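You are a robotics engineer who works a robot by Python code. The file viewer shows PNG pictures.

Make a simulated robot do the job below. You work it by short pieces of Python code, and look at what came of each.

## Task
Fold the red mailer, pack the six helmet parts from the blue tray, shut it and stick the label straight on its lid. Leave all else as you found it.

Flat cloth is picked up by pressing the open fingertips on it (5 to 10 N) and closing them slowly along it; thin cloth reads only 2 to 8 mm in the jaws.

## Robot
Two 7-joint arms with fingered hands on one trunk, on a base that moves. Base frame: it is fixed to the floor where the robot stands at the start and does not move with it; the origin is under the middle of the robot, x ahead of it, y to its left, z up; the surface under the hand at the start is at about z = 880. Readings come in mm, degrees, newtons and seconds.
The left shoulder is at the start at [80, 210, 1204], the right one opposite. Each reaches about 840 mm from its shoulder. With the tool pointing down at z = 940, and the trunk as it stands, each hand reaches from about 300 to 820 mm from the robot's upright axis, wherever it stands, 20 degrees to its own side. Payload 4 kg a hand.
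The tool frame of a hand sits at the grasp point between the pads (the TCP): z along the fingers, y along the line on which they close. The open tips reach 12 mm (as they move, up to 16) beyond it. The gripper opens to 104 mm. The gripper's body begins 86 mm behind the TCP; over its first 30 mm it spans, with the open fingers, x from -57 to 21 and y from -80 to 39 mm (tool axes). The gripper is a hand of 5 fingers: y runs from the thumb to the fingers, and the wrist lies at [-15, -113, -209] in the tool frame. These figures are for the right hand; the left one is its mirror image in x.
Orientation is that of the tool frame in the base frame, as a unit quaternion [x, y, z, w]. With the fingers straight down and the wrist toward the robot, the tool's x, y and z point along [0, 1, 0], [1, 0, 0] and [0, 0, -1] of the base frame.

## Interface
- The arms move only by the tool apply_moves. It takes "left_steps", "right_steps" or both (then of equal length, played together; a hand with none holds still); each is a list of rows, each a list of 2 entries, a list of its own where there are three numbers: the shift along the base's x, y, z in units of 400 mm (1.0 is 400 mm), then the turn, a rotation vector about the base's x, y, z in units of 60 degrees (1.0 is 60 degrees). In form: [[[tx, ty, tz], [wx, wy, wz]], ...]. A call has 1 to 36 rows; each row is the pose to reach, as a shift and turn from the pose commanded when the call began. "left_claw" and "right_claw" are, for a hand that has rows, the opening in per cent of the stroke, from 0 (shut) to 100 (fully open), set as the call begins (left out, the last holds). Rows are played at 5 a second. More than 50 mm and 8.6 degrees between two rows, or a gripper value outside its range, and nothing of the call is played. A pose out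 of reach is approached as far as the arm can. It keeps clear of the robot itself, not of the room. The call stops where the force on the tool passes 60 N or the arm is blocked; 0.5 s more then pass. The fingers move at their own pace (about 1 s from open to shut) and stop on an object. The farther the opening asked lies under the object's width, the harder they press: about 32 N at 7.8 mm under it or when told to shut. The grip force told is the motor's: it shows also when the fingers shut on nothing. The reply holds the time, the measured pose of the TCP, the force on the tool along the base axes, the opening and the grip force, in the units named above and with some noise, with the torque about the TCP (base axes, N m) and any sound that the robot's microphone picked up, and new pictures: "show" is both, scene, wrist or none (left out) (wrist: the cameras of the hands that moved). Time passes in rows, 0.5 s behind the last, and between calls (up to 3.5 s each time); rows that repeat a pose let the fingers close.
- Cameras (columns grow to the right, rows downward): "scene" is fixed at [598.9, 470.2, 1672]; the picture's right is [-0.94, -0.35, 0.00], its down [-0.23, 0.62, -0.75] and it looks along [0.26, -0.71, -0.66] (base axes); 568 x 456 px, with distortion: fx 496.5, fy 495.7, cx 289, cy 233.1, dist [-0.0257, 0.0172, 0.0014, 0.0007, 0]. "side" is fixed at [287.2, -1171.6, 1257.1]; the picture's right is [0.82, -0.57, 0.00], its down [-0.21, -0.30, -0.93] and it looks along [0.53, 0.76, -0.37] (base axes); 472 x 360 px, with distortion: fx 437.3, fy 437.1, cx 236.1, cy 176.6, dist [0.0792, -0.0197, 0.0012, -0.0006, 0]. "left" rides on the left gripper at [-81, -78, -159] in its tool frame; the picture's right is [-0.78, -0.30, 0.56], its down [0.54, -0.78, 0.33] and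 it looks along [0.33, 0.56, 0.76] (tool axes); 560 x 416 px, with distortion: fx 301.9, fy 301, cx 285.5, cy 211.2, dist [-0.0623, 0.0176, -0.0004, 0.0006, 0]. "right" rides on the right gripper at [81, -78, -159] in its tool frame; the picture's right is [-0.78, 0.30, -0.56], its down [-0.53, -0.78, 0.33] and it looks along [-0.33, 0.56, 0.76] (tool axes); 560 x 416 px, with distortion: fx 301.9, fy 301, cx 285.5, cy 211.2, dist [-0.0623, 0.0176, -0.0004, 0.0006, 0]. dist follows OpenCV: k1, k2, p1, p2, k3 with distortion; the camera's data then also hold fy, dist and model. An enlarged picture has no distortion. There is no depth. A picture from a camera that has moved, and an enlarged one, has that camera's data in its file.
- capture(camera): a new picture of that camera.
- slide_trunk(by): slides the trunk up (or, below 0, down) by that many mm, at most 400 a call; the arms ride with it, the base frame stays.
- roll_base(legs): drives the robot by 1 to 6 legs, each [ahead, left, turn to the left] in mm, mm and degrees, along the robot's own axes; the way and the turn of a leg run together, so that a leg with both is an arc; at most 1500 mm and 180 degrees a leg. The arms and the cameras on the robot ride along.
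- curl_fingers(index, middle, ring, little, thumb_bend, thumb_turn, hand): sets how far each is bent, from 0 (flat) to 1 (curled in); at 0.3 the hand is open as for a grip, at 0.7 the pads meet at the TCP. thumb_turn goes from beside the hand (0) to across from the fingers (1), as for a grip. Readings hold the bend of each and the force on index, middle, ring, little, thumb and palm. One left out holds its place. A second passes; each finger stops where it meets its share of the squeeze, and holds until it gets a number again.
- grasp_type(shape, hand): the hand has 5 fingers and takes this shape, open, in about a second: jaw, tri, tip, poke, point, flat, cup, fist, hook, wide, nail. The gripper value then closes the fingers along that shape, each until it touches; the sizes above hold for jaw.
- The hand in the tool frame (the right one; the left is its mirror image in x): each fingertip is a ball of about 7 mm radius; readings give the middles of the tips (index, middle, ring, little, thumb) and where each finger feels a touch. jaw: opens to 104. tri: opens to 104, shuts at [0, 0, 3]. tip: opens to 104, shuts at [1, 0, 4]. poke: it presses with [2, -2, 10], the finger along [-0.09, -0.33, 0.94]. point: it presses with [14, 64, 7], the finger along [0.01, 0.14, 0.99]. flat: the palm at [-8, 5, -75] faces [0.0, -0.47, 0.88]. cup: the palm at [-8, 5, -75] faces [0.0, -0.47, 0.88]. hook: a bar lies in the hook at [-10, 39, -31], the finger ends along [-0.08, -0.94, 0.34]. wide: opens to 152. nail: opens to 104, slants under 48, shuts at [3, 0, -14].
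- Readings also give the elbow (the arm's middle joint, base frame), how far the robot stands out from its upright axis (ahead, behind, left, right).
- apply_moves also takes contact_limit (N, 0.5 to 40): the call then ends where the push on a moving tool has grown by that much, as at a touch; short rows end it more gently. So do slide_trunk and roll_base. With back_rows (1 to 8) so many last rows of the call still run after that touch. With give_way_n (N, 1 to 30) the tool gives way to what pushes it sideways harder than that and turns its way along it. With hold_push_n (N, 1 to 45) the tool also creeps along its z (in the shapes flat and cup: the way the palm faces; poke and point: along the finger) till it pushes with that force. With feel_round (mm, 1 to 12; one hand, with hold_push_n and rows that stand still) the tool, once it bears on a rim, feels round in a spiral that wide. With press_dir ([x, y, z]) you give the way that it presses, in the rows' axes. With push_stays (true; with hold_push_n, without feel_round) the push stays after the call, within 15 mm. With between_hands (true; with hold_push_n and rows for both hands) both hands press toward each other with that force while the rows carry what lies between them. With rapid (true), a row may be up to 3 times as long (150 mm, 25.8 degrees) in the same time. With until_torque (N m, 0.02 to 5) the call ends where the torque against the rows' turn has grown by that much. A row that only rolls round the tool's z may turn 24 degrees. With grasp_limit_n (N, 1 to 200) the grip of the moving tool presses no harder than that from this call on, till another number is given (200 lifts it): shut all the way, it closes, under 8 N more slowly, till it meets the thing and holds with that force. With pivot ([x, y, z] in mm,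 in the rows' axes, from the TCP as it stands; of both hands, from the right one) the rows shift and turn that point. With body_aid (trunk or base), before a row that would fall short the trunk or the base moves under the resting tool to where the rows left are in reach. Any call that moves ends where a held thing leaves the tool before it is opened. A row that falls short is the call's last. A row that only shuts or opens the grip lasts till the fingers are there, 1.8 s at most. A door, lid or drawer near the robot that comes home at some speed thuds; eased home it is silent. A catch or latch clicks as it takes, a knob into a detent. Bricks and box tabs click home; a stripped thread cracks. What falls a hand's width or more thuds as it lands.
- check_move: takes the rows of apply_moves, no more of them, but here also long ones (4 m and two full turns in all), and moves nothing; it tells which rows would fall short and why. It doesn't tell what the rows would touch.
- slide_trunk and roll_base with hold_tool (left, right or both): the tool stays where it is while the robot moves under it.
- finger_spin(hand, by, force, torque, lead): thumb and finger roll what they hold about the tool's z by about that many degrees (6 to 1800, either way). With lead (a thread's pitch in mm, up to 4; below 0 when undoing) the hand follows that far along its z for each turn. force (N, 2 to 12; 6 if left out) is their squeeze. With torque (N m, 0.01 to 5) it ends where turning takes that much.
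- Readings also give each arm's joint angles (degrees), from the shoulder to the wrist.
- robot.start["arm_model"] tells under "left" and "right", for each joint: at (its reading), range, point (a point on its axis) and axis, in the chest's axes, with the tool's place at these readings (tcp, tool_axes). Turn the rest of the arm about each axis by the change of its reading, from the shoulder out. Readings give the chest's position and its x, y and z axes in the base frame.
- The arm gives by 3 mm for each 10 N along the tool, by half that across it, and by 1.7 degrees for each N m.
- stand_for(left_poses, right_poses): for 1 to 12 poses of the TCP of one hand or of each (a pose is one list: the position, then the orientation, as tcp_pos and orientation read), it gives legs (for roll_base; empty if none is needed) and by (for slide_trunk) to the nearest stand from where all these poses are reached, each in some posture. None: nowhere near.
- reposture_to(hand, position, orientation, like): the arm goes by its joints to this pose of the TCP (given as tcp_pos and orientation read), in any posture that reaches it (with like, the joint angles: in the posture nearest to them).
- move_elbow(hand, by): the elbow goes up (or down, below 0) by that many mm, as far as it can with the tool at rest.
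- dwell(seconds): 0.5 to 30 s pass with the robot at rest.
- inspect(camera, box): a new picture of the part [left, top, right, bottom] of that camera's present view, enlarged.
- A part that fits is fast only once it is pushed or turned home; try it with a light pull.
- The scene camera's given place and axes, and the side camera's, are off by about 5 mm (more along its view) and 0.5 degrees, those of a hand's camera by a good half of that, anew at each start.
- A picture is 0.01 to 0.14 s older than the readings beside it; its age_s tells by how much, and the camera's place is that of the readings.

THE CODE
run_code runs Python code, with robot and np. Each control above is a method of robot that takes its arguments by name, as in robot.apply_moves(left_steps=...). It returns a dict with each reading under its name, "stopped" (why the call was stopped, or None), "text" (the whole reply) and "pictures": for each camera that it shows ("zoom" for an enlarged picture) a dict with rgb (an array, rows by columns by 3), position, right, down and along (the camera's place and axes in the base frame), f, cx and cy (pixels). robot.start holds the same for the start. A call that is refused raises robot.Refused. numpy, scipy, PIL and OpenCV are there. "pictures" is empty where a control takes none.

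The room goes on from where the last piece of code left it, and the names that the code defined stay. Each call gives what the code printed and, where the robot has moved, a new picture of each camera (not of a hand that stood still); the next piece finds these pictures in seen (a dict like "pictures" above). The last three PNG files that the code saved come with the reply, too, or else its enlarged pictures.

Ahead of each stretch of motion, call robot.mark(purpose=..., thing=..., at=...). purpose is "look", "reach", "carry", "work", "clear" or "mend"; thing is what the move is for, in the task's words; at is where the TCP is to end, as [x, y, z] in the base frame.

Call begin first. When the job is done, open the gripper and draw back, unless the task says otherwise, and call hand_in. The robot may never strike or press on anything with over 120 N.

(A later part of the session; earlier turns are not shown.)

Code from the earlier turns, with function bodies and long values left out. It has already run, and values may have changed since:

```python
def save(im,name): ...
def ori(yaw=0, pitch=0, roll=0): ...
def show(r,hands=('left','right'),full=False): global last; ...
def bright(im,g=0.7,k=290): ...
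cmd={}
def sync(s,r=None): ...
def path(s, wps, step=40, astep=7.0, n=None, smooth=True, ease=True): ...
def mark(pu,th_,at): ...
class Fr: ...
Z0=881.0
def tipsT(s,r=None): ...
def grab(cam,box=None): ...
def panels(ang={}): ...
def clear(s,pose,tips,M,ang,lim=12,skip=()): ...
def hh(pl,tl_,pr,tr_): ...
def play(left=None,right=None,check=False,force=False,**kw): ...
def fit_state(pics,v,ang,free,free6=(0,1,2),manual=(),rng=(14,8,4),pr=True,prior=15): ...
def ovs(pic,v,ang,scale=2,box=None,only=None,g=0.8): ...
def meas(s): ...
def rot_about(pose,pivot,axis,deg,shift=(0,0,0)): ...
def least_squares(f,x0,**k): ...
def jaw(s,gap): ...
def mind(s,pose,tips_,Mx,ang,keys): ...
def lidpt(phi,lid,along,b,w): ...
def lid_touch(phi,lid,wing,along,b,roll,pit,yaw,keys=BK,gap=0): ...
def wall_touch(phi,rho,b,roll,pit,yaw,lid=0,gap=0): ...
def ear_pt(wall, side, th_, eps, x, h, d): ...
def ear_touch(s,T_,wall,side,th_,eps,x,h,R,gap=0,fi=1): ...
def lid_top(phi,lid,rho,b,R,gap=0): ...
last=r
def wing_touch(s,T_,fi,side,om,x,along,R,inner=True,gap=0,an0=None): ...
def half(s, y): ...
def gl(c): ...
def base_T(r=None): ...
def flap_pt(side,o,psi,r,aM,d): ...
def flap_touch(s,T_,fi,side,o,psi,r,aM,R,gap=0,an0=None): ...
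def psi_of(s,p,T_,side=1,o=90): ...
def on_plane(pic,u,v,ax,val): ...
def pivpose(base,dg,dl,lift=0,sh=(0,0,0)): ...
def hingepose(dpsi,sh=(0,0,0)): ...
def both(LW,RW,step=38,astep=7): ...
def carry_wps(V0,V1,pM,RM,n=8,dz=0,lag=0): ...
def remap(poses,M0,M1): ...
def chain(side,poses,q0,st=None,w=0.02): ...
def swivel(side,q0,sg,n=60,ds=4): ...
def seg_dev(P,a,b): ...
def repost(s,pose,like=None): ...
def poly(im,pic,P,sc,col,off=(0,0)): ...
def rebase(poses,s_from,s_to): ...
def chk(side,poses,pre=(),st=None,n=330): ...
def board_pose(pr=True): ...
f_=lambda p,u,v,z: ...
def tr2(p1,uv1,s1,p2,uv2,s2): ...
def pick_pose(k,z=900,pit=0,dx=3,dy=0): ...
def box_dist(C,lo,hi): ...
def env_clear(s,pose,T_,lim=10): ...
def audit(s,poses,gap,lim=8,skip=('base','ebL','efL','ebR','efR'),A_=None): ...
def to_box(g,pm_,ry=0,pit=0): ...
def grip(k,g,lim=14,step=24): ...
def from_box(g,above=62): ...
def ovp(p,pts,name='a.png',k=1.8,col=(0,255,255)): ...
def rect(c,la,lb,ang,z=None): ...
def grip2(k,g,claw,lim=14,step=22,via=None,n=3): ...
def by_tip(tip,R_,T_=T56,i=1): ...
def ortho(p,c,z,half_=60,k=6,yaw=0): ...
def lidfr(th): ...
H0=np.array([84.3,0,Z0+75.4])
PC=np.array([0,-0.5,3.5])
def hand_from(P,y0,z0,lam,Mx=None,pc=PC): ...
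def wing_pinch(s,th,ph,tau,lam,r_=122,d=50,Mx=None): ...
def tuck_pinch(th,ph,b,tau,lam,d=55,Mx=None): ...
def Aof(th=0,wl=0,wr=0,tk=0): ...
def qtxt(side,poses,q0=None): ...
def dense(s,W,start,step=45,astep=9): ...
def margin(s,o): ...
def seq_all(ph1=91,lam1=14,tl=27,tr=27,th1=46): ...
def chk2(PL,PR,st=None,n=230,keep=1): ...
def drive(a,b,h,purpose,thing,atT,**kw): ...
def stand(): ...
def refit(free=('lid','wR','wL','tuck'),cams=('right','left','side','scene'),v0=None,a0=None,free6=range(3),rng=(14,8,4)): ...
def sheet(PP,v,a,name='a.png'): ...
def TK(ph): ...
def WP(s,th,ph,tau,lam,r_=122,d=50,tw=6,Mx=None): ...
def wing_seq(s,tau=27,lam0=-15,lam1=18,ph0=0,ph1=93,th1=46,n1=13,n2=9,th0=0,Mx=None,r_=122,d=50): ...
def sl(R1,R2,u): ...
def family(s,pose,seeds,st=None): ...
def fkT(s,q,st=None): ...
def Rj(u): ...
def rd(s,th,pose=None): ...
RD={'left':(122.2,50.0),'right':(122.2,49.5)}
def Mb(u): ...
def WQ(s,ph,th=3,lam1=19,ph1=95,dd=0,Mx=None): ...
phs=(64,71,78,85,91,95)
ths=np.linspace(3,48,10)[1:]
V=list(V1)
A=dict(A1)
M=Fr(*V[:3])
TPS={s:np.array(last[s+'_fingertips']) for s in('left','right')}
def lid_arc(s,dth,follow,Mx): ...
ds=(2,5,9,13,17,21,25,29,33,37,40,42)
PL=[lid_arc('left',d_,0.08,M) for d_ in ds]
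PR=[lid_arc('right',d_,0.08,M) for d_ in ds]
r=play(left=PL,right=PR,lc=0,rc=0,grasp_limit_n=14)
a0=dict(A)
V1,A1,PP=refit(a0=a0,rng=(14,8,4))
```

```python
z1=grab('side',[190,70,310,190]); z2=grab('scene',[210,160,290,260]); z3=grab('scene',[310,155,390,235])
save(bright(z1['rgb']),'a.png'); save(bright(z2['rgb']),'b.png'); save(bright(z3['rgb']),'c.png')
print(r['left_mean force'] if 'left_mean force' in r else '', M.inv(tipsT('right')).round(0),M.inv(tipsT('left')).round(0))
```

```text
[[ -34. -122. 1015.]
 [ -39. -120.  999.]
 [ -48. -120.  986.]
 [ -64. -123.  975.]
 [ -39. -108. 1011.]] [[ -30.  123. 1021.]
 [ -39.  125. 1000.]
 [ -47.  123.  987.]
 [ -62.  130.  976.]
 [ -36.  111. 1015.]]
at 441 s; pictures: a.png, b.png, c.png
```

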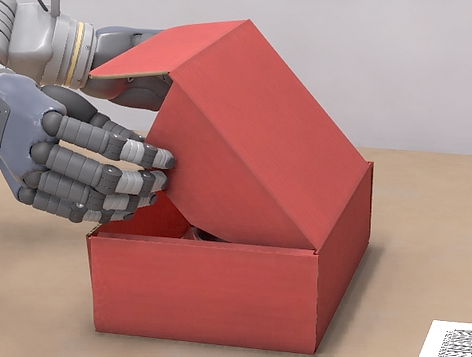

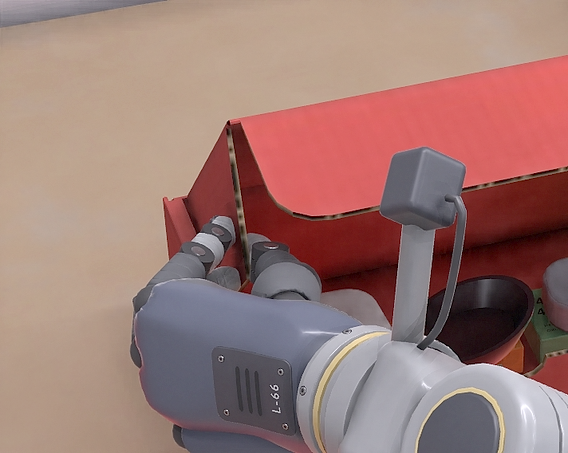

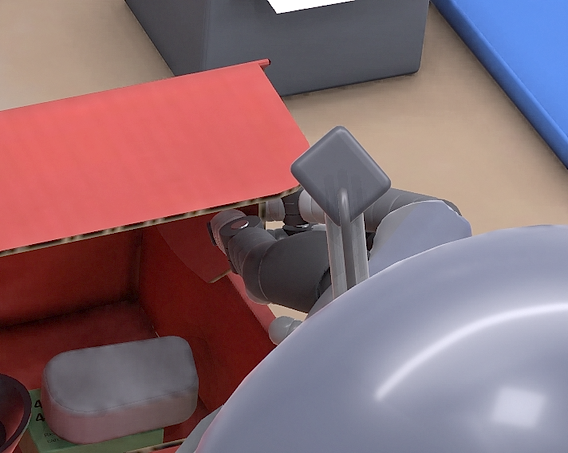

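```python
a0=dict(A); a0.update(lid=43,wL=93,wR=93,tuck=55)
V1,A1=fit_state(list(PP.values())+[z1,z2,z3],V,a0,['lid','tuck'],free6=range(3))
V=list(V1); A=dict(A1); M=Fr(*V[:3])
def jw(s,gap):
    t=jaw(s,gap); u=np.clip(gap/104,0,1); t[:,2]-=4*4*u*(1-u); return t
def cgrip(th,ph,dc,b,gap,yaw=0,fgap=0,Mx=None):
    # thumb on the tuck at dc from its crease, fingers fgap above the lid
    Mx=Mx or M; T_=jw('right',gap); er,nl=lidfr(th); et,nt=lidfr(th+ph)
    Xt=H0+165.7*er+dc*et+9*nt+[0,b,0]
    def pose(pit): R_=ori(yaw,pit,0); return Xt-R_@T_[4],R_
    from scipy.optimize import brentq
    f=lambda pit:((pose(pit)[0]+T_[:2]@pose(pit)[1].T-H0)@nl).min()-8.5-fgap
    pit=brentq(f,-40,85); p,R_=pose(pit)
    return (Mx(p).ravel(),Mx.R@R_),pit,((p+R_@T_[1]-H0)@er)
for th,ph,dc,fg in((43,55,42,22),(45,66,42,8),(48,76,42,0),(53,88,42,0),(58,98,42,0),(63,105,42,0),(68,105,41,0),(72,104,40,0)):
    q,pit,rr=cgrip(th,ph,dc,-35,50,fgap=fg); a_=Aof(th,90,90,ph); tip=panels(a_)['tuck'][3]
    print(th,ph,'pitch %.0f r %.0f'%(pit,rr),'tip',tip[[0,2]].round(0),M.inv(q[0]).round(0),clear('right',q,jw('right',50),M,a_,8))
```

```text
pose [ 435.3 -480.7    1.8    0.5    0.     0. ] {'f': 86.0, 'efL': 90.5, 'efR': 90.0, 'b': 90.0, 'lid': 42.5, 'wL': 93.0, 'tuck': 51.9, 'ebL': 85.0, 'wR': 93.0, 'ebR': 90.0, 'oL': 90.0, 'iL': 180.0, 'oR': 90.0, 'iR': 180.0} [16, 16, 116, 55, 83, 17, 33] med 1.23
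Traceback (most recent call last):
  File "code241", line 16, in <module>
    q,pit,rr=cgrip(th,ph,dc,-35,50,fgap=fg); a_=Aof(th,90,90,ph); tip=panels(a_)['tuck'][3]
             ~~~~~^^^^^^^^^^^^^^^^^^^^^^^^^
  File "code241", line 13, in cgrip
    pit=brentq(f,-40,85); p,R_=pose(pit)
ValueError: f(a) and f(b) must have different signs
at 441 s; pictures: none, as the robot has not moved
```

```python
from scipy.optimize import brentq
def cgrip(th,ph,dc,b,gap,yaw=0,fgap=0,Mx=None):
    Mx=Mx or M; T_=jw('right',gap); er,nl=lidfr(th); et,nt=lidfr(th+ph)
    Xt=H0+165.7*er+dc*et+9*nt+[0,b,0]
    def pose(pit): R_=ori(yaw,pit,0); return Xt-R_@T_[4],R_
    f=lambda pit:((pose(pit)[0]+T_[:2]@pose(pit)[1].T-H0)@nl).min()-8.5-fgap
    pit=brentq(f,-60,th); p,R_=pose(pit)
    return (Mx(p).ravel(),Mx.R@R_),pit,((p+R_@T_[1]-H0)@er)
for gap in(50,60):
  for th,ph,dc,fg in((43,55,42,16),(45,66,42,8),(48,76,42,0),(53,88,42,0),(58,98,42,0),(63,105,42,0),(68,105,41,0),(72,104,40,0)):
    q,pit,rr=cgrip(th,ph,dc,-35,gap,fgap=fg); a_=Aof(th,90,90,ph); tip=panels(a_)['tuck'][3]
    print(th,ph,'pitch %.0f r %.0f'%(pit,rr),'tip',tip[[0,2]].round(0),M.inv(q[0]).round(0),clear('right',q,jw('right',gap),M,a_,8))
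```

```text
43 55 pitch 11 r 161 tip [-97. 187.] [ -40.  -35. 1089.] ['tuck-thT -1']
45 66 pitch 9 r 151 tip [-98. 168.] [ -43.  -35. 1074.] ['lid-idxT 7', 'lid-midT 7', 'tuck-thT -1']
48 76 pitch 6 r 140 tip [-96. 147.] [ -46.  -35. 1057.] ['lid-midT -1', 'lid-idxT -1', 'lid-ringT 2', 'tuck-thT -1']
53 88 pitch 15 r 135 tip [-92. 121.] [ -51.  -35. 1040.] ['lid-idxT -1', 'lid-midT -1', 'lid-ringT 2', 'tuck-thT -0']
58 98 pitch 22 r 129 tip [-84. 100.] [ -52.  -35. 1024.] ['lid-idxT -1', 'lid-midT -0', 'lid-ringT 2', 'tuck-thT -0']
63 105 pitch 27 r 124 tip [-78.  83.] [ -53.  -35. 1009.] ['lid-idxT -1', 'lid-midT -0', 'lid-ringT 2', 'tuck-thT -0', 'tuck-th 7']
68 105 pitch 31 r 123 tip [-78.  69.] [-56. -35. 998.] ['lid-idxT -1', 'lid-midT -1', 'lid-ringT 2', 'tuck-thT -0', 'tuck-th 7']
72 104 pitch 33 r 123 tip [-78.  57.] [-59. -35. 988.] ['f-thT 3', 'lid-idxT -1', 'lid-midT -1', 'lid-ringT 2', 'tuck-thT -0', 'tuck-th 7']
43 55 pitch 0 r 145 tip [-97. 187.] [ -34.  -36. 1083.] ['tuck-thT -1']
45 66 pitch -0 r 137 tip [-98. 168.] [ -38.  -36. 1069.] ['lid-midT 7', 'lid-idxT 8', 'tuck-thT -1']
48 76 pitch -2 r 127 tip [-96. 147.] [ -41.  -36. 1052.] ['lid-midT -1', 'lid-idxT -0', 'lid-ringT 3', 'tuck-thT -1']
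53 88 pitch 6 r 121 tip [-92. 121.] [ -44.  -36. 1036.] ['lid-midT -1', 'lid-idxT -0', 'lid-ringT 3', 'tuck-thT -0', 'tuck-th 8']
58 98 pitch 13 r 115 tip [-84. 100.] [ -45.  -36. 1020.] ['lid-midT -1', 'lid-idxT -0', 'lid-ringT 3', 'tuck-thT -0', 'tuck-th 6']
63 105 pitch 18 r 109 tip [-78.  83.] [ -46.  -36. 1006.] ['lid-midT -1', 'lid-idxT -0', 'lid-ringT 3', 'tuck-thT -0', 'tuck-th 5']
68 105 pitch 22 r 109 tip [-78.  69.] [-49. -36. 995.] ['lid-midT -1', 'lid-idxT -0', 'lid-ringT 3', 'tuck-thT -0', 'tuck-th 4']
72 104 pitch 25 r 109 tip [-78.  57.] [-52. -36. 986.] ['f-thT 3', 'lid-midT -1', 'lid-idxT -0', 'lid-ringT 3', 'tuck-thT -0', 'tuck-th 4']
at 441 s; pictures: none, as the robot has not moved
```

```python
A.update(tuck=54,wL=90,wR=90)
C0,_,_=cgrip(42.5,54,42,-38,50,fgap=15)
Rc_=cmd['right'][1]; pcM=M.inv(cmd['right'][0]).ravel(); print(pcM)
W=[(M([-78,-120,1014]),Rc_),(M([-122,-135,1035]),sl(Rc_,C0[1],0.15)),(M([-140,-115,1095]),sl(Rc_,C0[1],0.5)),(M([-95,-65,1122]),sl(Rc_,C0[1],0.85)),(C0[0]+[-4,-2,20],C0[1]),(C0[0]+[0,0,-2],C0[1])]
PR=path('right',W,30,7.5); print(len(PR))
for q in PR:
    c=clear('right',q,jw('right',50),M,A,7,skip=('efR','oR','iR'))
    if c: print(M.inv(q[0]).round(0),c)
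print([hh(cmd['left'],jw('left',2),q,jw('right',50)) for q in PR[::3]])
o=chain('right',PR,last['right_joint angles'])
for i in list(range(2,len(PR),4))+[-1]: print(i,o[i][0].round(0),round(o[i][1]),o[i][3][3].round(0),o[i][3][5].round(0))
print(chk2([cmd['left']]*len(PR),PR))
def wall_hold(s,gap=76,roll=24,a_mid=-5,bw=130.5,dz=0,Mx=None):
    Mx=Mx or M; sg=1 if s=='left' else -1; T_=jw(s,gap)
    def R_of(x): return ori(x[0],x[1],-sg*roll)
    x=least_squares(lambda x:(R_of(x)@(T_[0]-T_[4]))[1:],[0,0]).x; R_=R_of(x)
    p=np.array([a_mid,sg*bw,Z0+75.4+1.5+7+dz])-R_@(T_[0]+T_[4])/2
    return (Mx(p).ravel(),Mx.R@R_),x
HL,x=wall_hold('left'); print(x,M.inv(HL[0]),M.inv(HL[0]+jw('left',76)@HL[1].T).round(0))
for th,ph in((43,54),(65,105),(90,90)): print(clear('left',HL,jw('left',76),M,Aof(th,90,90,ph),8,skip=('efL','ebL','oL','iL')))
print([hh(HL,jw('left',76),cgrip(th,ph,42,-38,50)[0],jw('right',50)) for th,ph in((48,76),(63,105),(72,104))])
```

```text
[ -36.9 -109.1 1009.3]
20
[ -38.  -38. 1087.] ['tuck-thT -3']
['wrist/wrist 54', 'wrist/wrist 100', 'wrist/cam 137', 'wrist/th 144', 'cam/cam 132', 'cam/cam 107', 'cam/cam 84']
2 [-21.  13. -33.  93. -64. -87. 151.] 0 [  -9. -819.  987.] [ 122. -565. 1079.]
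6 [-18.   8. -34. 112. -59. -86. 115.] 0 [ -32. -833.  983.] [  86. -610. 1146.]
10 [-19.  23. -32. 118. -40. -99.  79.] 0 [  37. -799. 1001.] [ 102. -616. 1231.]
14 [ -19.   43.  -27.  103.  -21. -106.   55.] 0 [ 116. -757. 1052.] [ 170. -582. 1291.]
18 [-19.  55. -26.  81. -10. -99.  42.] 0 [ 153. -737. 1095.] [ 256. -541. 1298.]
-1 [-19.  52. -26.  80. -11. -97.  43.] 0 [ 147. -741. 1086.] [ 259. -540. 1280.]
every row is in reach
[ 3.7 -0.8] [ -4.8 134.6 965.9] [[ 40. 130. 965.]
 [ 40. 146. 957.]
 [ 39. 163. 954.]
 [ 37. 183. 963.]
 [-50. 131. 965.]]
['wL-idxT 1', 'wL-idx 6', 'sL-thT -1', 'sL-idxT -1', 'sL-midT 6']
['lid-idxT 6', 'lid-idx 6', 'wL-thT 1', 'wL-idxT 1', 'wL-th 6', 'sL-thT -1', 'sL-idxT -1', 'sL-midT 6']
['lid-thT 4', 'lid-idxT 4', 'wL-thT 4', 'wL-idxT 4', 'sL-thT -1', 'sL-idxT -1', 'sL-midT 6']
['cam/cam 75', 'cam/cam 104', 'cam/cam 139']
at 441 s; pictures: scene, side
```

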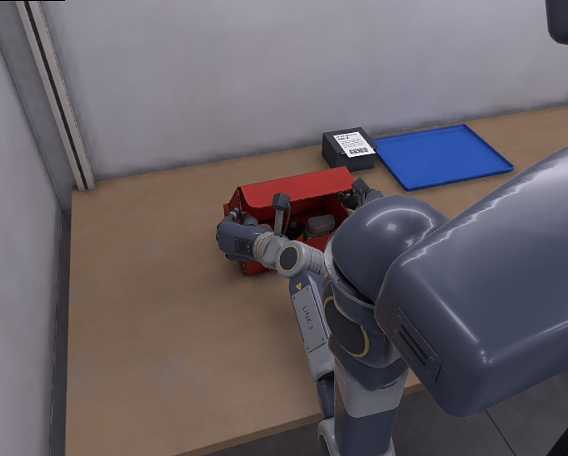

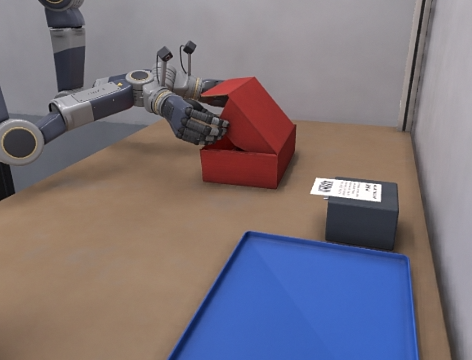

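```python
mark('reach','mailer: lid and tuck flap',PR[-1][0])
r=play(right=[cmd['right']]*2+PR,rc=49); print(r.get('right_touch'),r.get('left_touch'))
if not r['stopped']: cmd['right']=PR[-1]
show(r,('left',))
V1,A1,PP=refit(free=('lid','tuck'),rng=(14,8,4)); sheet(PP,V1,A1)
```

```text
t 446.6 stopped None {}
  right T [ 399.2 -520.7 1087. ] yaw,pitch,roll [1.7 7.4 0.2] F [-0.2 -0.6  1.8] gap 50.9 grip 0.1 ff [0.0, 0.1, 0.1, 0.0, 1.0, 0.1] elbow [ 150. -741. 1082.] q [-18.  52. -26.  82. -11. -98.  42.]
[None, None, None, None, [3.9, -37.8, 11.4]] [[-10.4, -2.2, 4.9], [10.3, -3.4, 3.0], None, None, [-2.9, -4.9, 1.7]]
t 446.6 stopped None {}
  left T [ 394.5 -359.6 1010.6] yaw,pitch,roll [ 81.2  -4.6 -70.8] F [-0.1  0.1  2.6] gap 0.0 grip 14.1 ff [15.9, 1.7, 0.0, 0.1, 16.2, 0.1] elbow [-122. -407.  982.] q [ 11.   2. -21. 101. -43. -40. 124.]
pose [ 435.7 -484.6    1.9    0.5    0.     0. ] {'f': 86.0, 'efL': 90.5, 'efR': 90.0, 'b': 90.0, 'lid': 41.9, 'wL': 90.0, 'tuck': 56.4, 'ebL': 85.0, 'wR': 90.0, 'ebR': 90.0, 'oL': 90.0, 'iL': 180.0, 'oR': 90.0, 'iR': 180.0} [24, 17, 112, 44] med 1.32
at 447 s; pictures: scene, right, left, side, a.png
```

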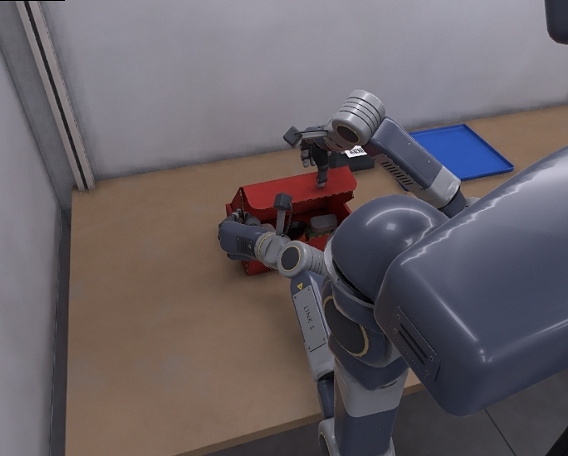

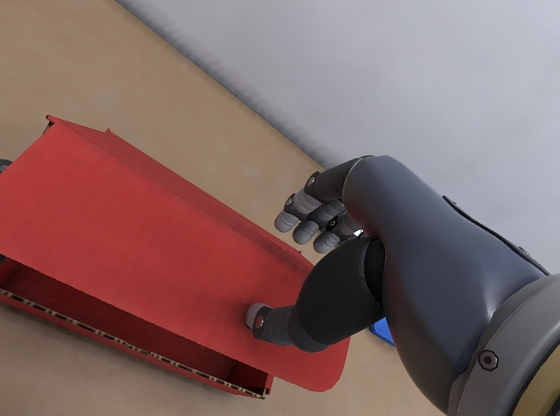

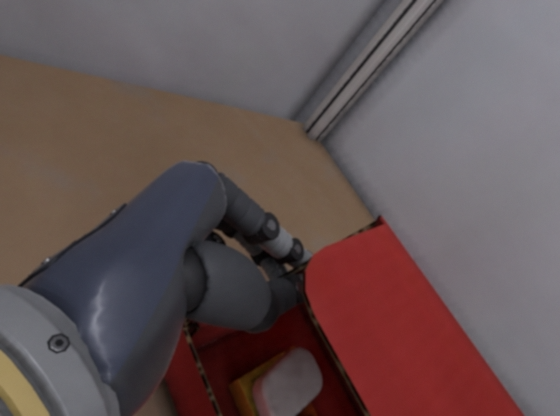

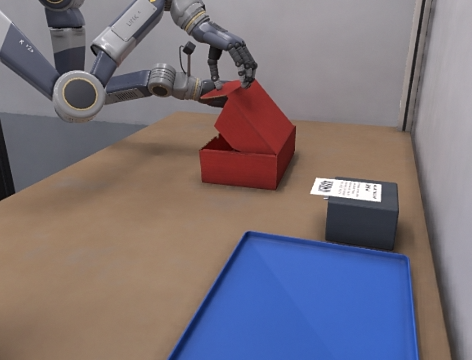

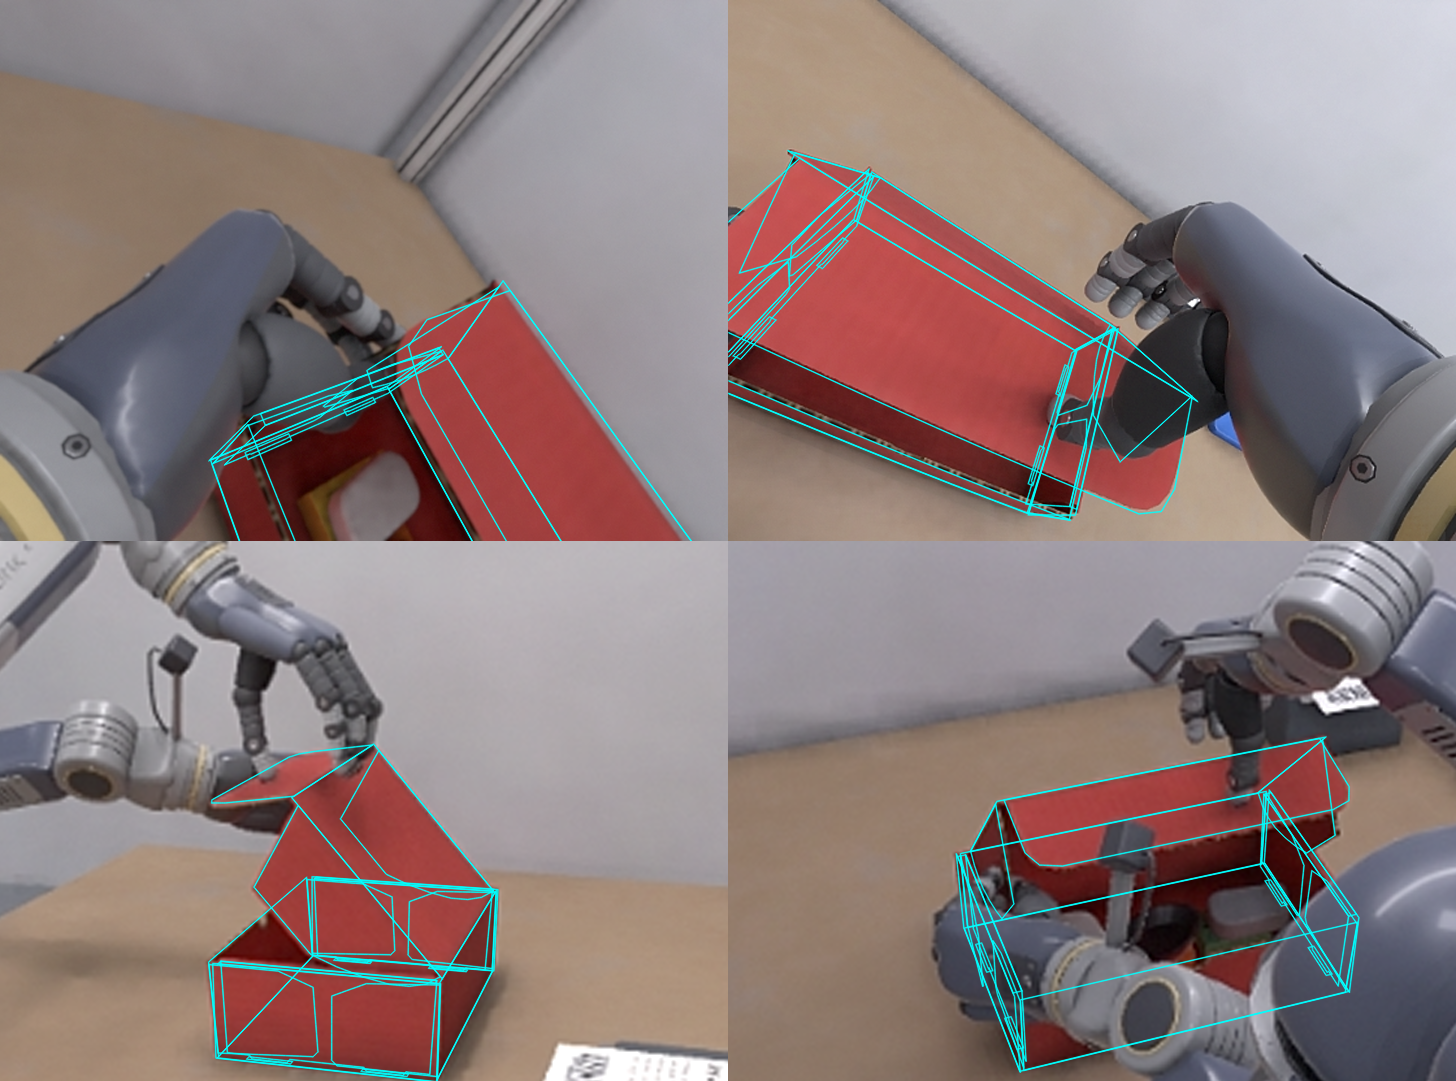

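```python
V=list(V1); A=dict(A1); M=Fr(*V[:3])
HL,_=wall_hold('left',bw=131); Rc_=cmd['left'][1]
W=[(M([-80,126,1013]),Rc_),(M([-100,178,1024]),sl(Rc_,HL[1],0.12)),(M([-75,200,1025]),sl(Rc_,HL[1],0.5)),(M([-22,165,1003]),sl(Rc_,HL[1],0.88)),(HL[0]+M.R@[0,5,13],HL[1])]
PL=path('left',W,30,7.5); print(len(PL))
for q in PL:
    c=clear('left',q,jw('left',76),M,A,7,skip=('efL','oL','iL','ebL'))
    if c: print(M.inv(q[0]).round(0),c)
print([hh(q,jw('left',76),cmd['right'],jw('right',50)) for q in PL[::3]])
o=chain('left',PL,last['left_joint angles'])
for i in list(range(2,len(PL),4))+[-1]: print(i,o[i][0].round(0),round(o[i][1]),o[i][3][3].round(0),o[i][3][5].round(0))
print(chk('left',PL))
```

```text
17
[ -5. 140. 979.] ['wL-idxT 7']
['cam/cam 76', 'cam/cam 106', 'cam/cam 121', 'cam/cam 114', 'cam/cam 92', 'cam/cam 81']
2 [ 13.  -7. -15. 110. -32. -35. 108.] 0 [-169. -432.  989.] [ 117. -404. 1077.]
6 [ 18.   1.   3. 110.  23. -47.  42.] 0 [-125. -424.  984.] [ 114. -296. 1112.]
10 [ 24.  21.   1.  97.  34. -70.  15.] 0 [ -37. -372.  997.] [ 178. -234. 1156.]
14 [ 21.  36.  -5.  80.  33. -78.   3.] 0 [  25. -340. 1029.] [ 267. -238. 1174.]
-1 [ 19.  40.  -8.  71.  33. -77.  -2.] 0 [  45. -337. 1041.] [ 306. -257. 1165.]
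every row is in reach
at 447 s; pictures: scene, side
```

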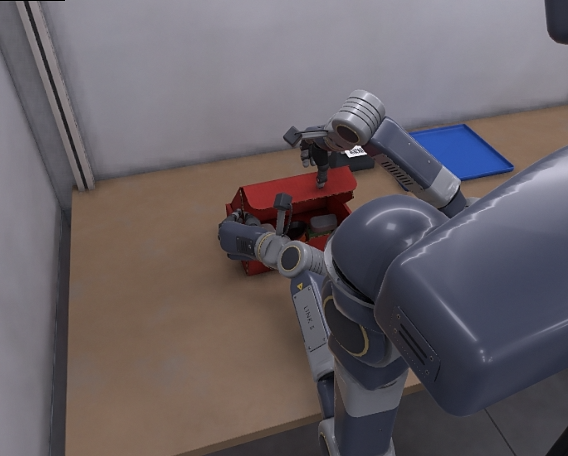

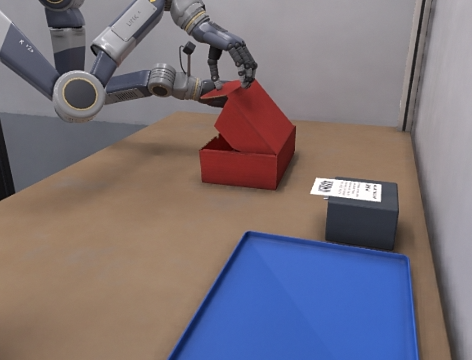

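```python
mark('reach','mailer: left wall, to steady it',HL[0])
r=play(left=[cmd['left']]*2+PL,lc=73); print(r.get('right_touch'),r.get('left_touch'))
if not r['stopped']: cmd['left']=PL[-1]
show(r,('right',))
V1,A1,PP=refit(free=('lid','tuck'),rng=(14,8,4)); sheet(PP,V1,A1)
for c in('left','right','scene'): fit_state([PP[c]],V1,A1,[],free6=range(3))
print(Fr(*V1[:3]).inv(tipsT('left')).round(1))
```

```text
off left [ 0.9 -4.6  0.7] ang 0.2
t 452.1 stopped None {}
  left T [ 427.1 -349.3  979.6] yaw,pitch,roll [  5.7  -1.  -24.1] F [ 0.8  0.5 -0.2] gap 75.1 grip 0.1 ff [0.1, 0.0, 0.0, 0.0, 0.1, 0.1] elbow [  48. -344. 1036.] q [ 15.  39.  -4.  74.  30. -79.  -2.]
[None, None, None, None, [4.1, -37.3, 11.4]] None
t 452.1 stopped None {}
  right T [ 399.4 -520.5 1086.9] yaw,pitch,roll [1.7 7.4 0.2] F [-0.3  0.1  1.3] gap 50.6 grip 0.1 ff [0.0, 0.1, 0.0, 0.0, 0.4, 0.1] elbow [ 149. -741. 1083.] q [-18.  52. -26.  83. -11. -98.  42.]
pose [ 435.6 -485.2    1.9    0.5    0.     0. ] {'f': 86.0, 'efL': 90.5, 'efR': 90.0, 'b': 90.0, 'lid': 40.9, 'wL': 90.0, 'tuck': 60.9, 'ebL': 85.0, 'wR': 90.0, 'ebR': 90.0, 'oL': 90.0, 'iL': 180.0, 'oR': 90.0, 'iR': 180.0} [24, 43, 112, 52] med 1.18
pose [ 426.8 -483.1   -2.5    0.5    0.     0. ] {'f': 86.0, 'efL': 90.5, 'efR': 90.0, 'b': 90.0, 'lid': 40.9, 'wL': 90.0, 'tuck': 60.9, 'ebL': 85.0, 'wR': 90.0, 'ebR': 90.0, 'oL': 90.0, 'iL': 180.0, 'oR': 90.0, 'iR': 180.0} [36] med 0.93
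pose [ 425.4 -482.6    8.4    0.5    0.     0. ] {'f': 86.0, 'efL': 90.5, 'efR': 90.0, 'b': 90.0, 'lid': 40.9, 'wL': 90.0, 'tuck': 60.9, 'ebL': 85.0, 'wR': 90.0, 'ebR': 90.0, 'oL': 90.0, 'iL': 180.0, 'oR': 90.0, 'iR': 180.0} [31] med 0.88
pose [ 434.1 -484.8    2.3    0.5    0.     0. ] {'f': 86.0, 'efL': 90.5, 'efR': 90.0, 'b': 90.0, 'lid': 40.9, 'wL': 90.0, 'tuck': 60.9, 'ebL': 85.0, 'wR': 90.0, 'ebR': 90.0, 'oL': 90.0, 'iL': 180.0, 'oR': 90.0, 'iR': 180.0} [51] med 1.09
[[ 41.3 131.2 977. ]
 [ 40.8 147.2 971.4]
 [ 39.7 162.7 966.4]
 [ 40.1 183.6 974.4]
 [-50.  131.5 978.5]]
at 452 s; pictures: scene, left, side, a.png
```

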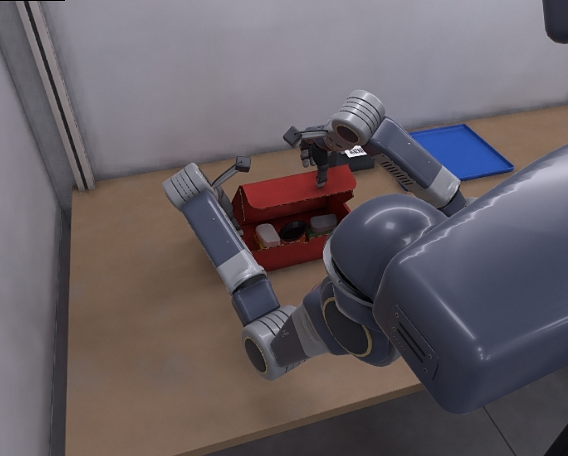

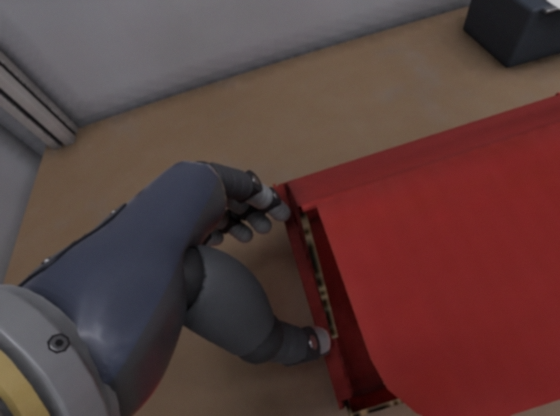

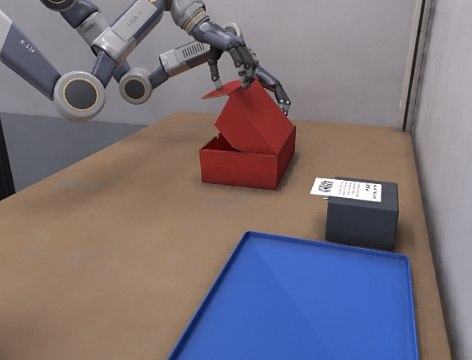

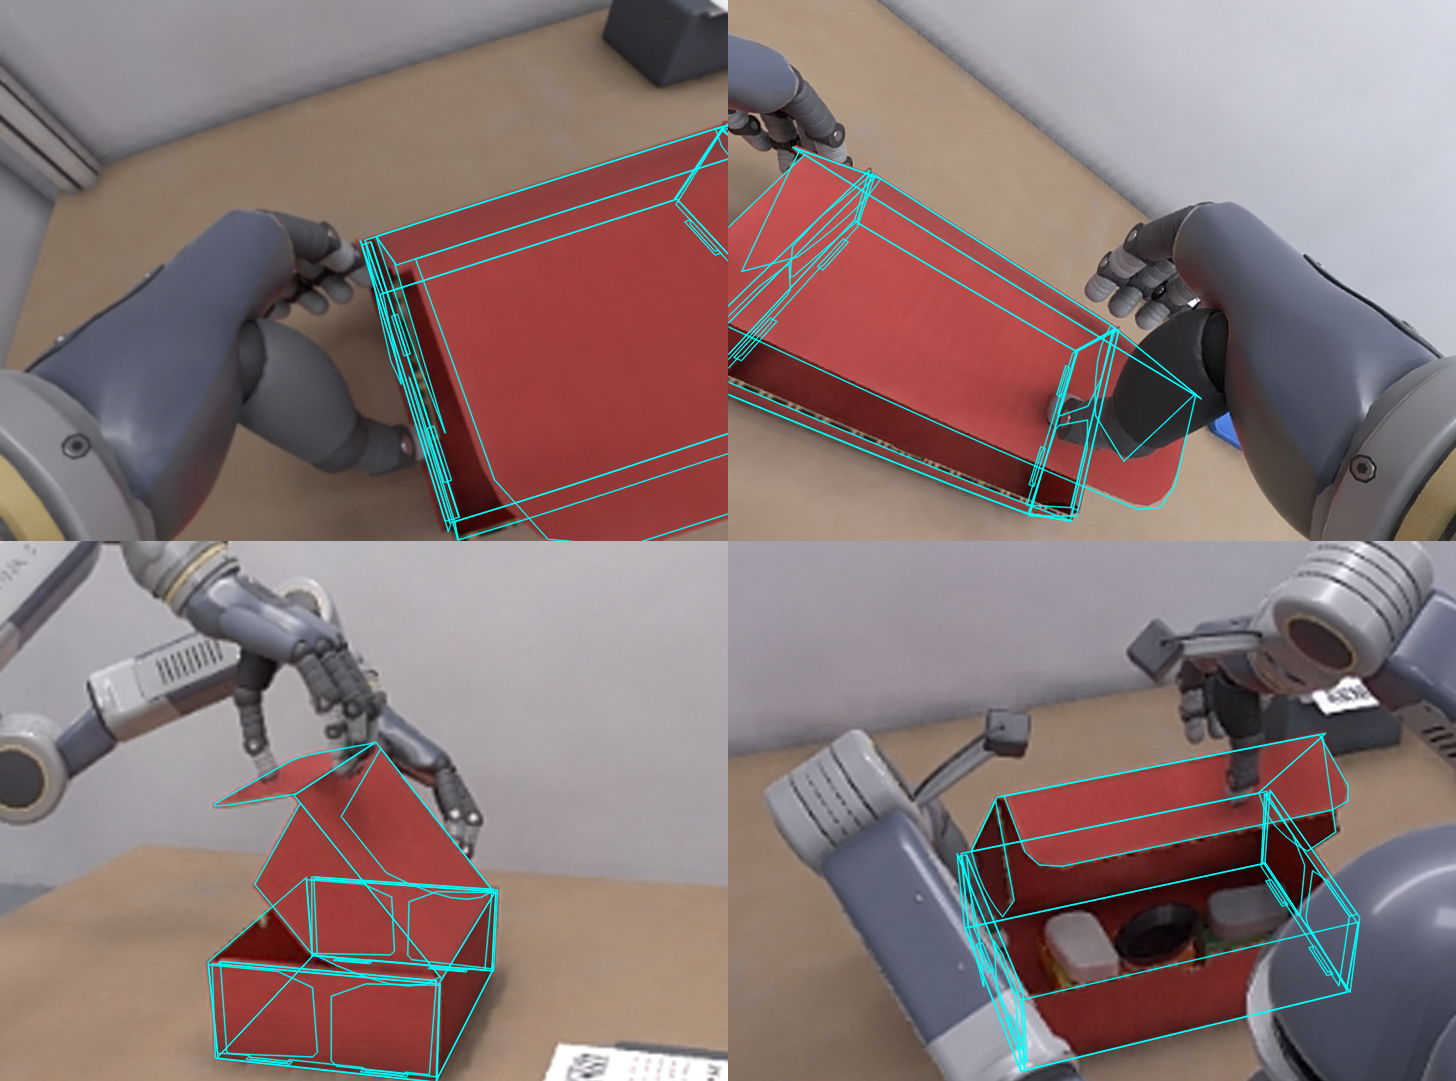

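```python
sync('left'); V=list(V1); A=dict(A1); M=Fr(*V[:3])
z=grab('left',[230,170,410,416]); tl_=tipsT('left')
pts=[np.r_[tl_[i][:2],957.9] for i in(0,4)]+[M([a_,b_,957.9]).ravel() for a_ in(-75,-10,70) for b_ in(123,132.5)]
ovp(z,pts,k=2.2)
```

```text
at 452 s; pictures: a.png
```

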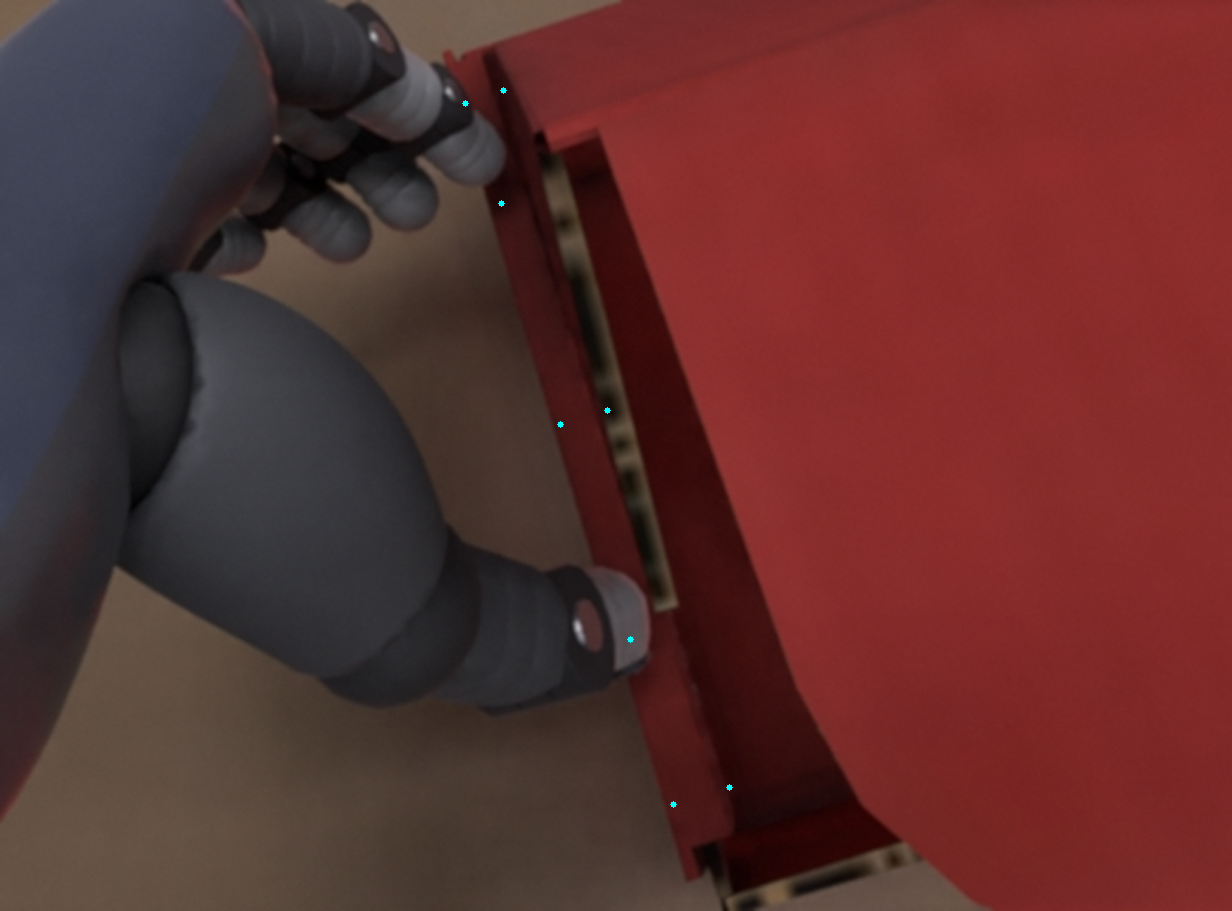

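```python
p,R_=cmd['left']
mark('work','mailer: left wall, to steady it',p-[0,0,13])
r=play(left=[(p-[0,0,6],R_),(p-[0,0,11],R_)],show='none')
r=play(left=[cmd['left']]*4,hold_push_n=20,press_dir=[0,0,-1],push_stays=True); print(r.get('left_touch'),M.inv(tipsT('left')).round(1))
```

```text
t 453.0 stopped None {}
  left T [ 427.7 -347.9  967.5] yaw,pitch,roll [  5.8  -1.2 -24.2] F [ 0.  -0.1  0.9] gap 75.1 grip 0.0 ff [0.0, 0.0, 0.1, 0.0, 0.0, 0.0] elbow [  43. -349. 1034.] q [ 15.  38.  -4.  72.  30. -78.  -3.]
  off left [ 0.9  3.5 -3.9] ang 0.5
t 454.3 stopped None {}
  left T [ 428.  -345.9  964.7] yaw,pitch,roll [  5.8  -1.2 -24.5] F [ 0.4  4.  20.4] gap 78.3 grip 0.1 ff [3.4, 0.0, 0.0, 0.1, 15.4, 0.1] elbow [  48. -345. 1034.] q [ 15.  38.  -4.  71.  31. -77.  -4.]
[[-8.7, 49.0, 11.3], None, None, None, [-2.8, -53.1, 10.7]] [[ 42.4 134.6 962. ]
 [ 41.8 150.5 956.3]
 [ 40.7 166.  951.2]
 [ 41.1 187.  959. ]
 [-50.3 133.2 964.4]]
at 454 s; pictures: scene, left, side
```

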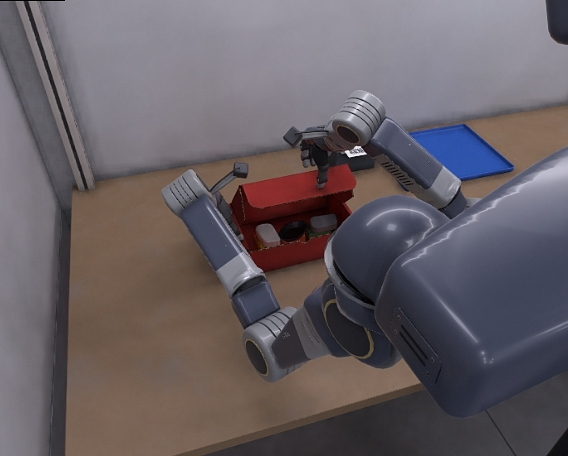

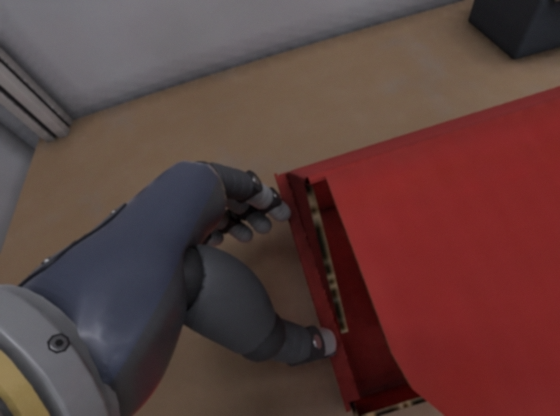

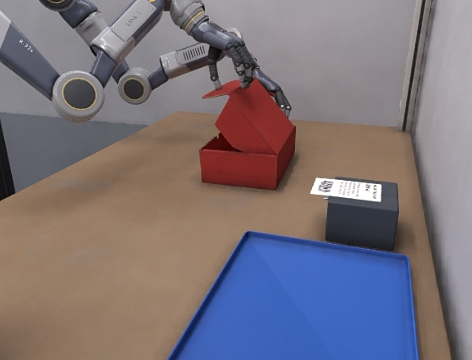

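```python
V=[435.3,-484,1.9,0.5,0,0]; M=Fr(*V[:3])
print(M.inv(cmd['right'][0]).round(1),M.inv(meas('right')[0]).round(1))
keys=[(42,66,42,-35,8),(44,76,42,-30,2),(48,86,42,-24,0),(52,95,42,-18,0),(56,102,42,-13,0),(60,106,42,-10,0)]
W=[]
for th,ph,dc,b_,fg in keys:
    q,pit,rr=cgrip(th,ph,dc,b_,50.6,fgap=fg); W.append(q); print(round(pit),round(rr),hh(meas('left'),jw('left',78),q,jw('right',50)))
W[0]=(W[0][0],sl(cmd['right'][1],W[0][1],0.7))
PR=path('right',W,11,4,ease=False)
mark('work','mailer: lid and tuck flap',PR[-1][0])
r=play(right=PR); print(r.get('right_touch'),r.get('left_touch')); show(r,('left',))
if not r['stopped']: cmd['right']=PR[-1]
a0=dict(A); a0.update(lid=59,tuck=103)
V1,A1,PP=refit(free=('lid','tuck'),a0=a0,rng=(14,8,4)); sheet(PP,V1,A1)
```

```text
[ -38.3  -35.1 1087.4] [ -39.   -35.9 1087.9]
5 150 cam/cam 88
4 141 cam/cam 77
9 135 cam/cam 69
15 130 cam/cam 70
19 126 cam/cam 74
23 122 cam/cam 83
t 456.5 stopped None {}
  right T [ 388.1 -498.1 1015.7] yaw,pitch,roll [ 1.6 23.2 -0.2] F [-2.3 -2.9  4.2] gap 52.9 grip 0.1 ff [1.3, 1.0, 0.1, 0.0, 3.9, 0.0] elbow [  98. -768. 1032.] q [-19.  36. -36.  83. -30. -81.  57.]
[[7.5, 28.5, 7.1], [-10.7, 28.3, 7.2], None, None, [-0.3, -29.9, 7.3]] [[-8.6, 47.0, 10.5], None, None, None, [-5.2, -52.3, 11.1]]
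t 456.5 stopped None {}
  left T [ 427.2 -344.   964.5] yaw,pitch,roll [  5.8  -1.5 -24.4] F [ 1.2  6.  19.5] gap 75.8 grip 0.9 ff [0.9, 0.1, 0.0, 0.0, 19.6, 0.0] elbow [  46. -344. 1035.] q [ 15.  39.  -4.  70.  31. -77.  -4.]
pose [ 435.6 -485.1    1.8    0.5    0.     0. ] {'f': 86.0, 'efL': 90.5, 'efR': 90.0, 'b': 90.0, 'lid': 58.5, 'wL': 90.0, 'tuck': 97.3, 'ebL': 85.0, 'wR': 90.0, 'ebR': 90.0, 'oL': 90.0, 'iL': 180.0, 'oR': 90.0, 'iR': 180.0} [26, 31, 87, 65] med 1.78
at 456 s; pictures: scene, right, side, a.png
```

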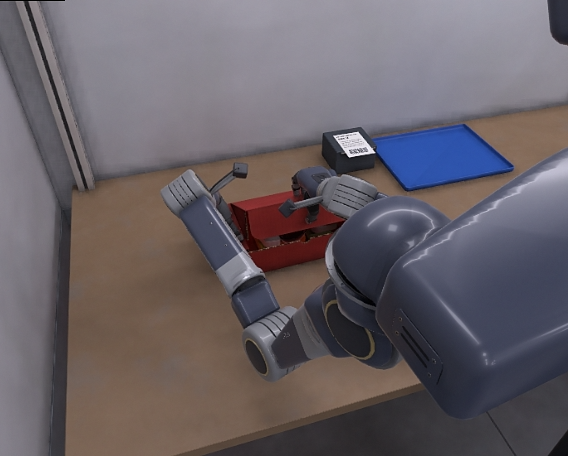

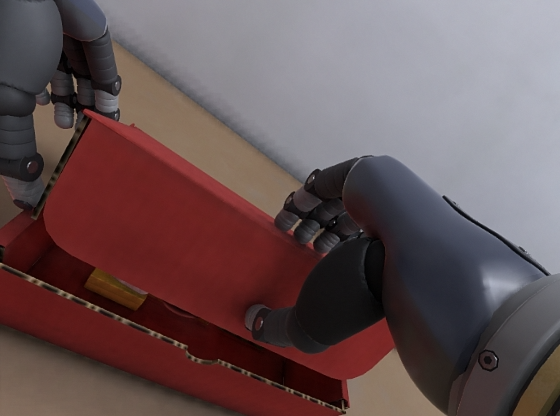

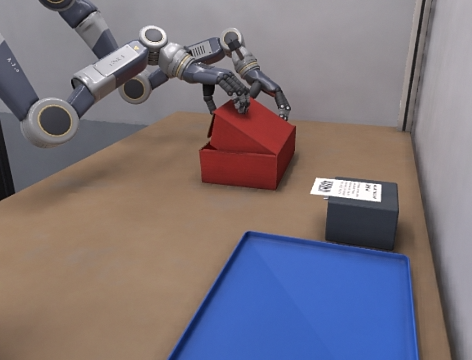

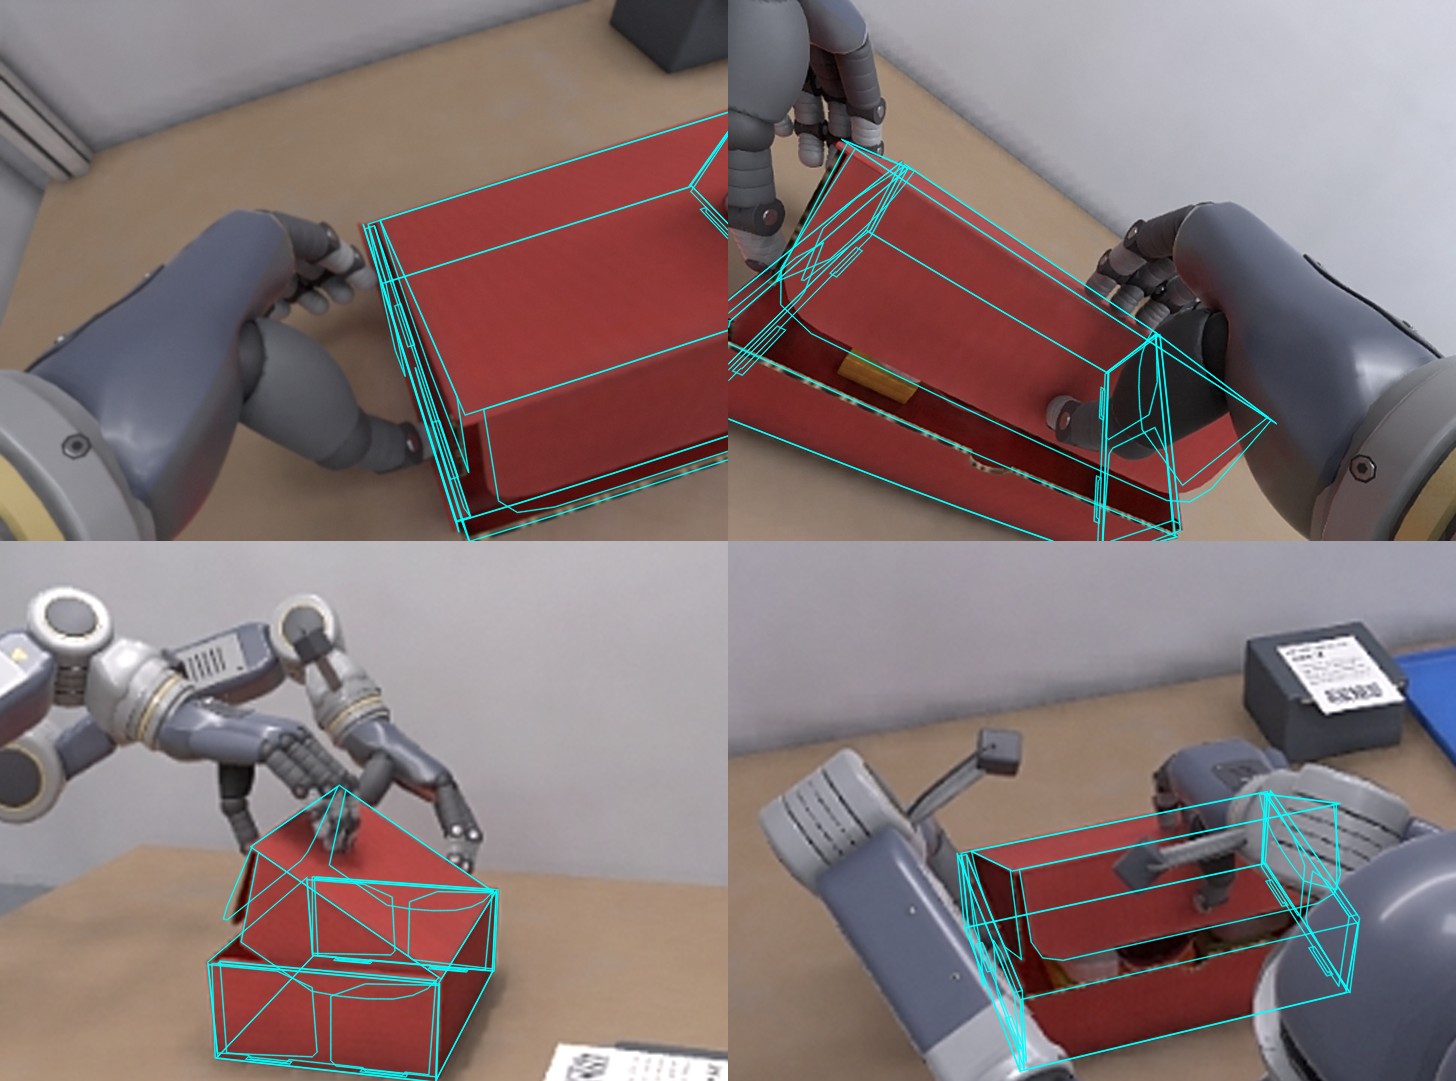

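```python
z1=grab('side',[190,95,260,165])
ims=[]
for th,ph in((58.5,100),(58.5,104)):
    ims.append(ovs(z1,V1,Aof(th,90,90,ph),1.5,only=('tuck','f')))
save(np.hstack(ims),'a.png')
for th,ph in((58.5,100),(58.5,104)): print(panels(Aof(th,90,90,ph))['tuck'][3])
save(np.hstack([ovs(PP['right'],V1,Aof(th,90,90,ph),1.4,only=('tuck','f')) for th,ph in((58.5,100),(58.5,104))]),'b.png')
```

```text
[-82.4 -95.3  97.4]
[-77.8 -95.3  95.8]
at 456 s; pictures: a.png, b.png
```

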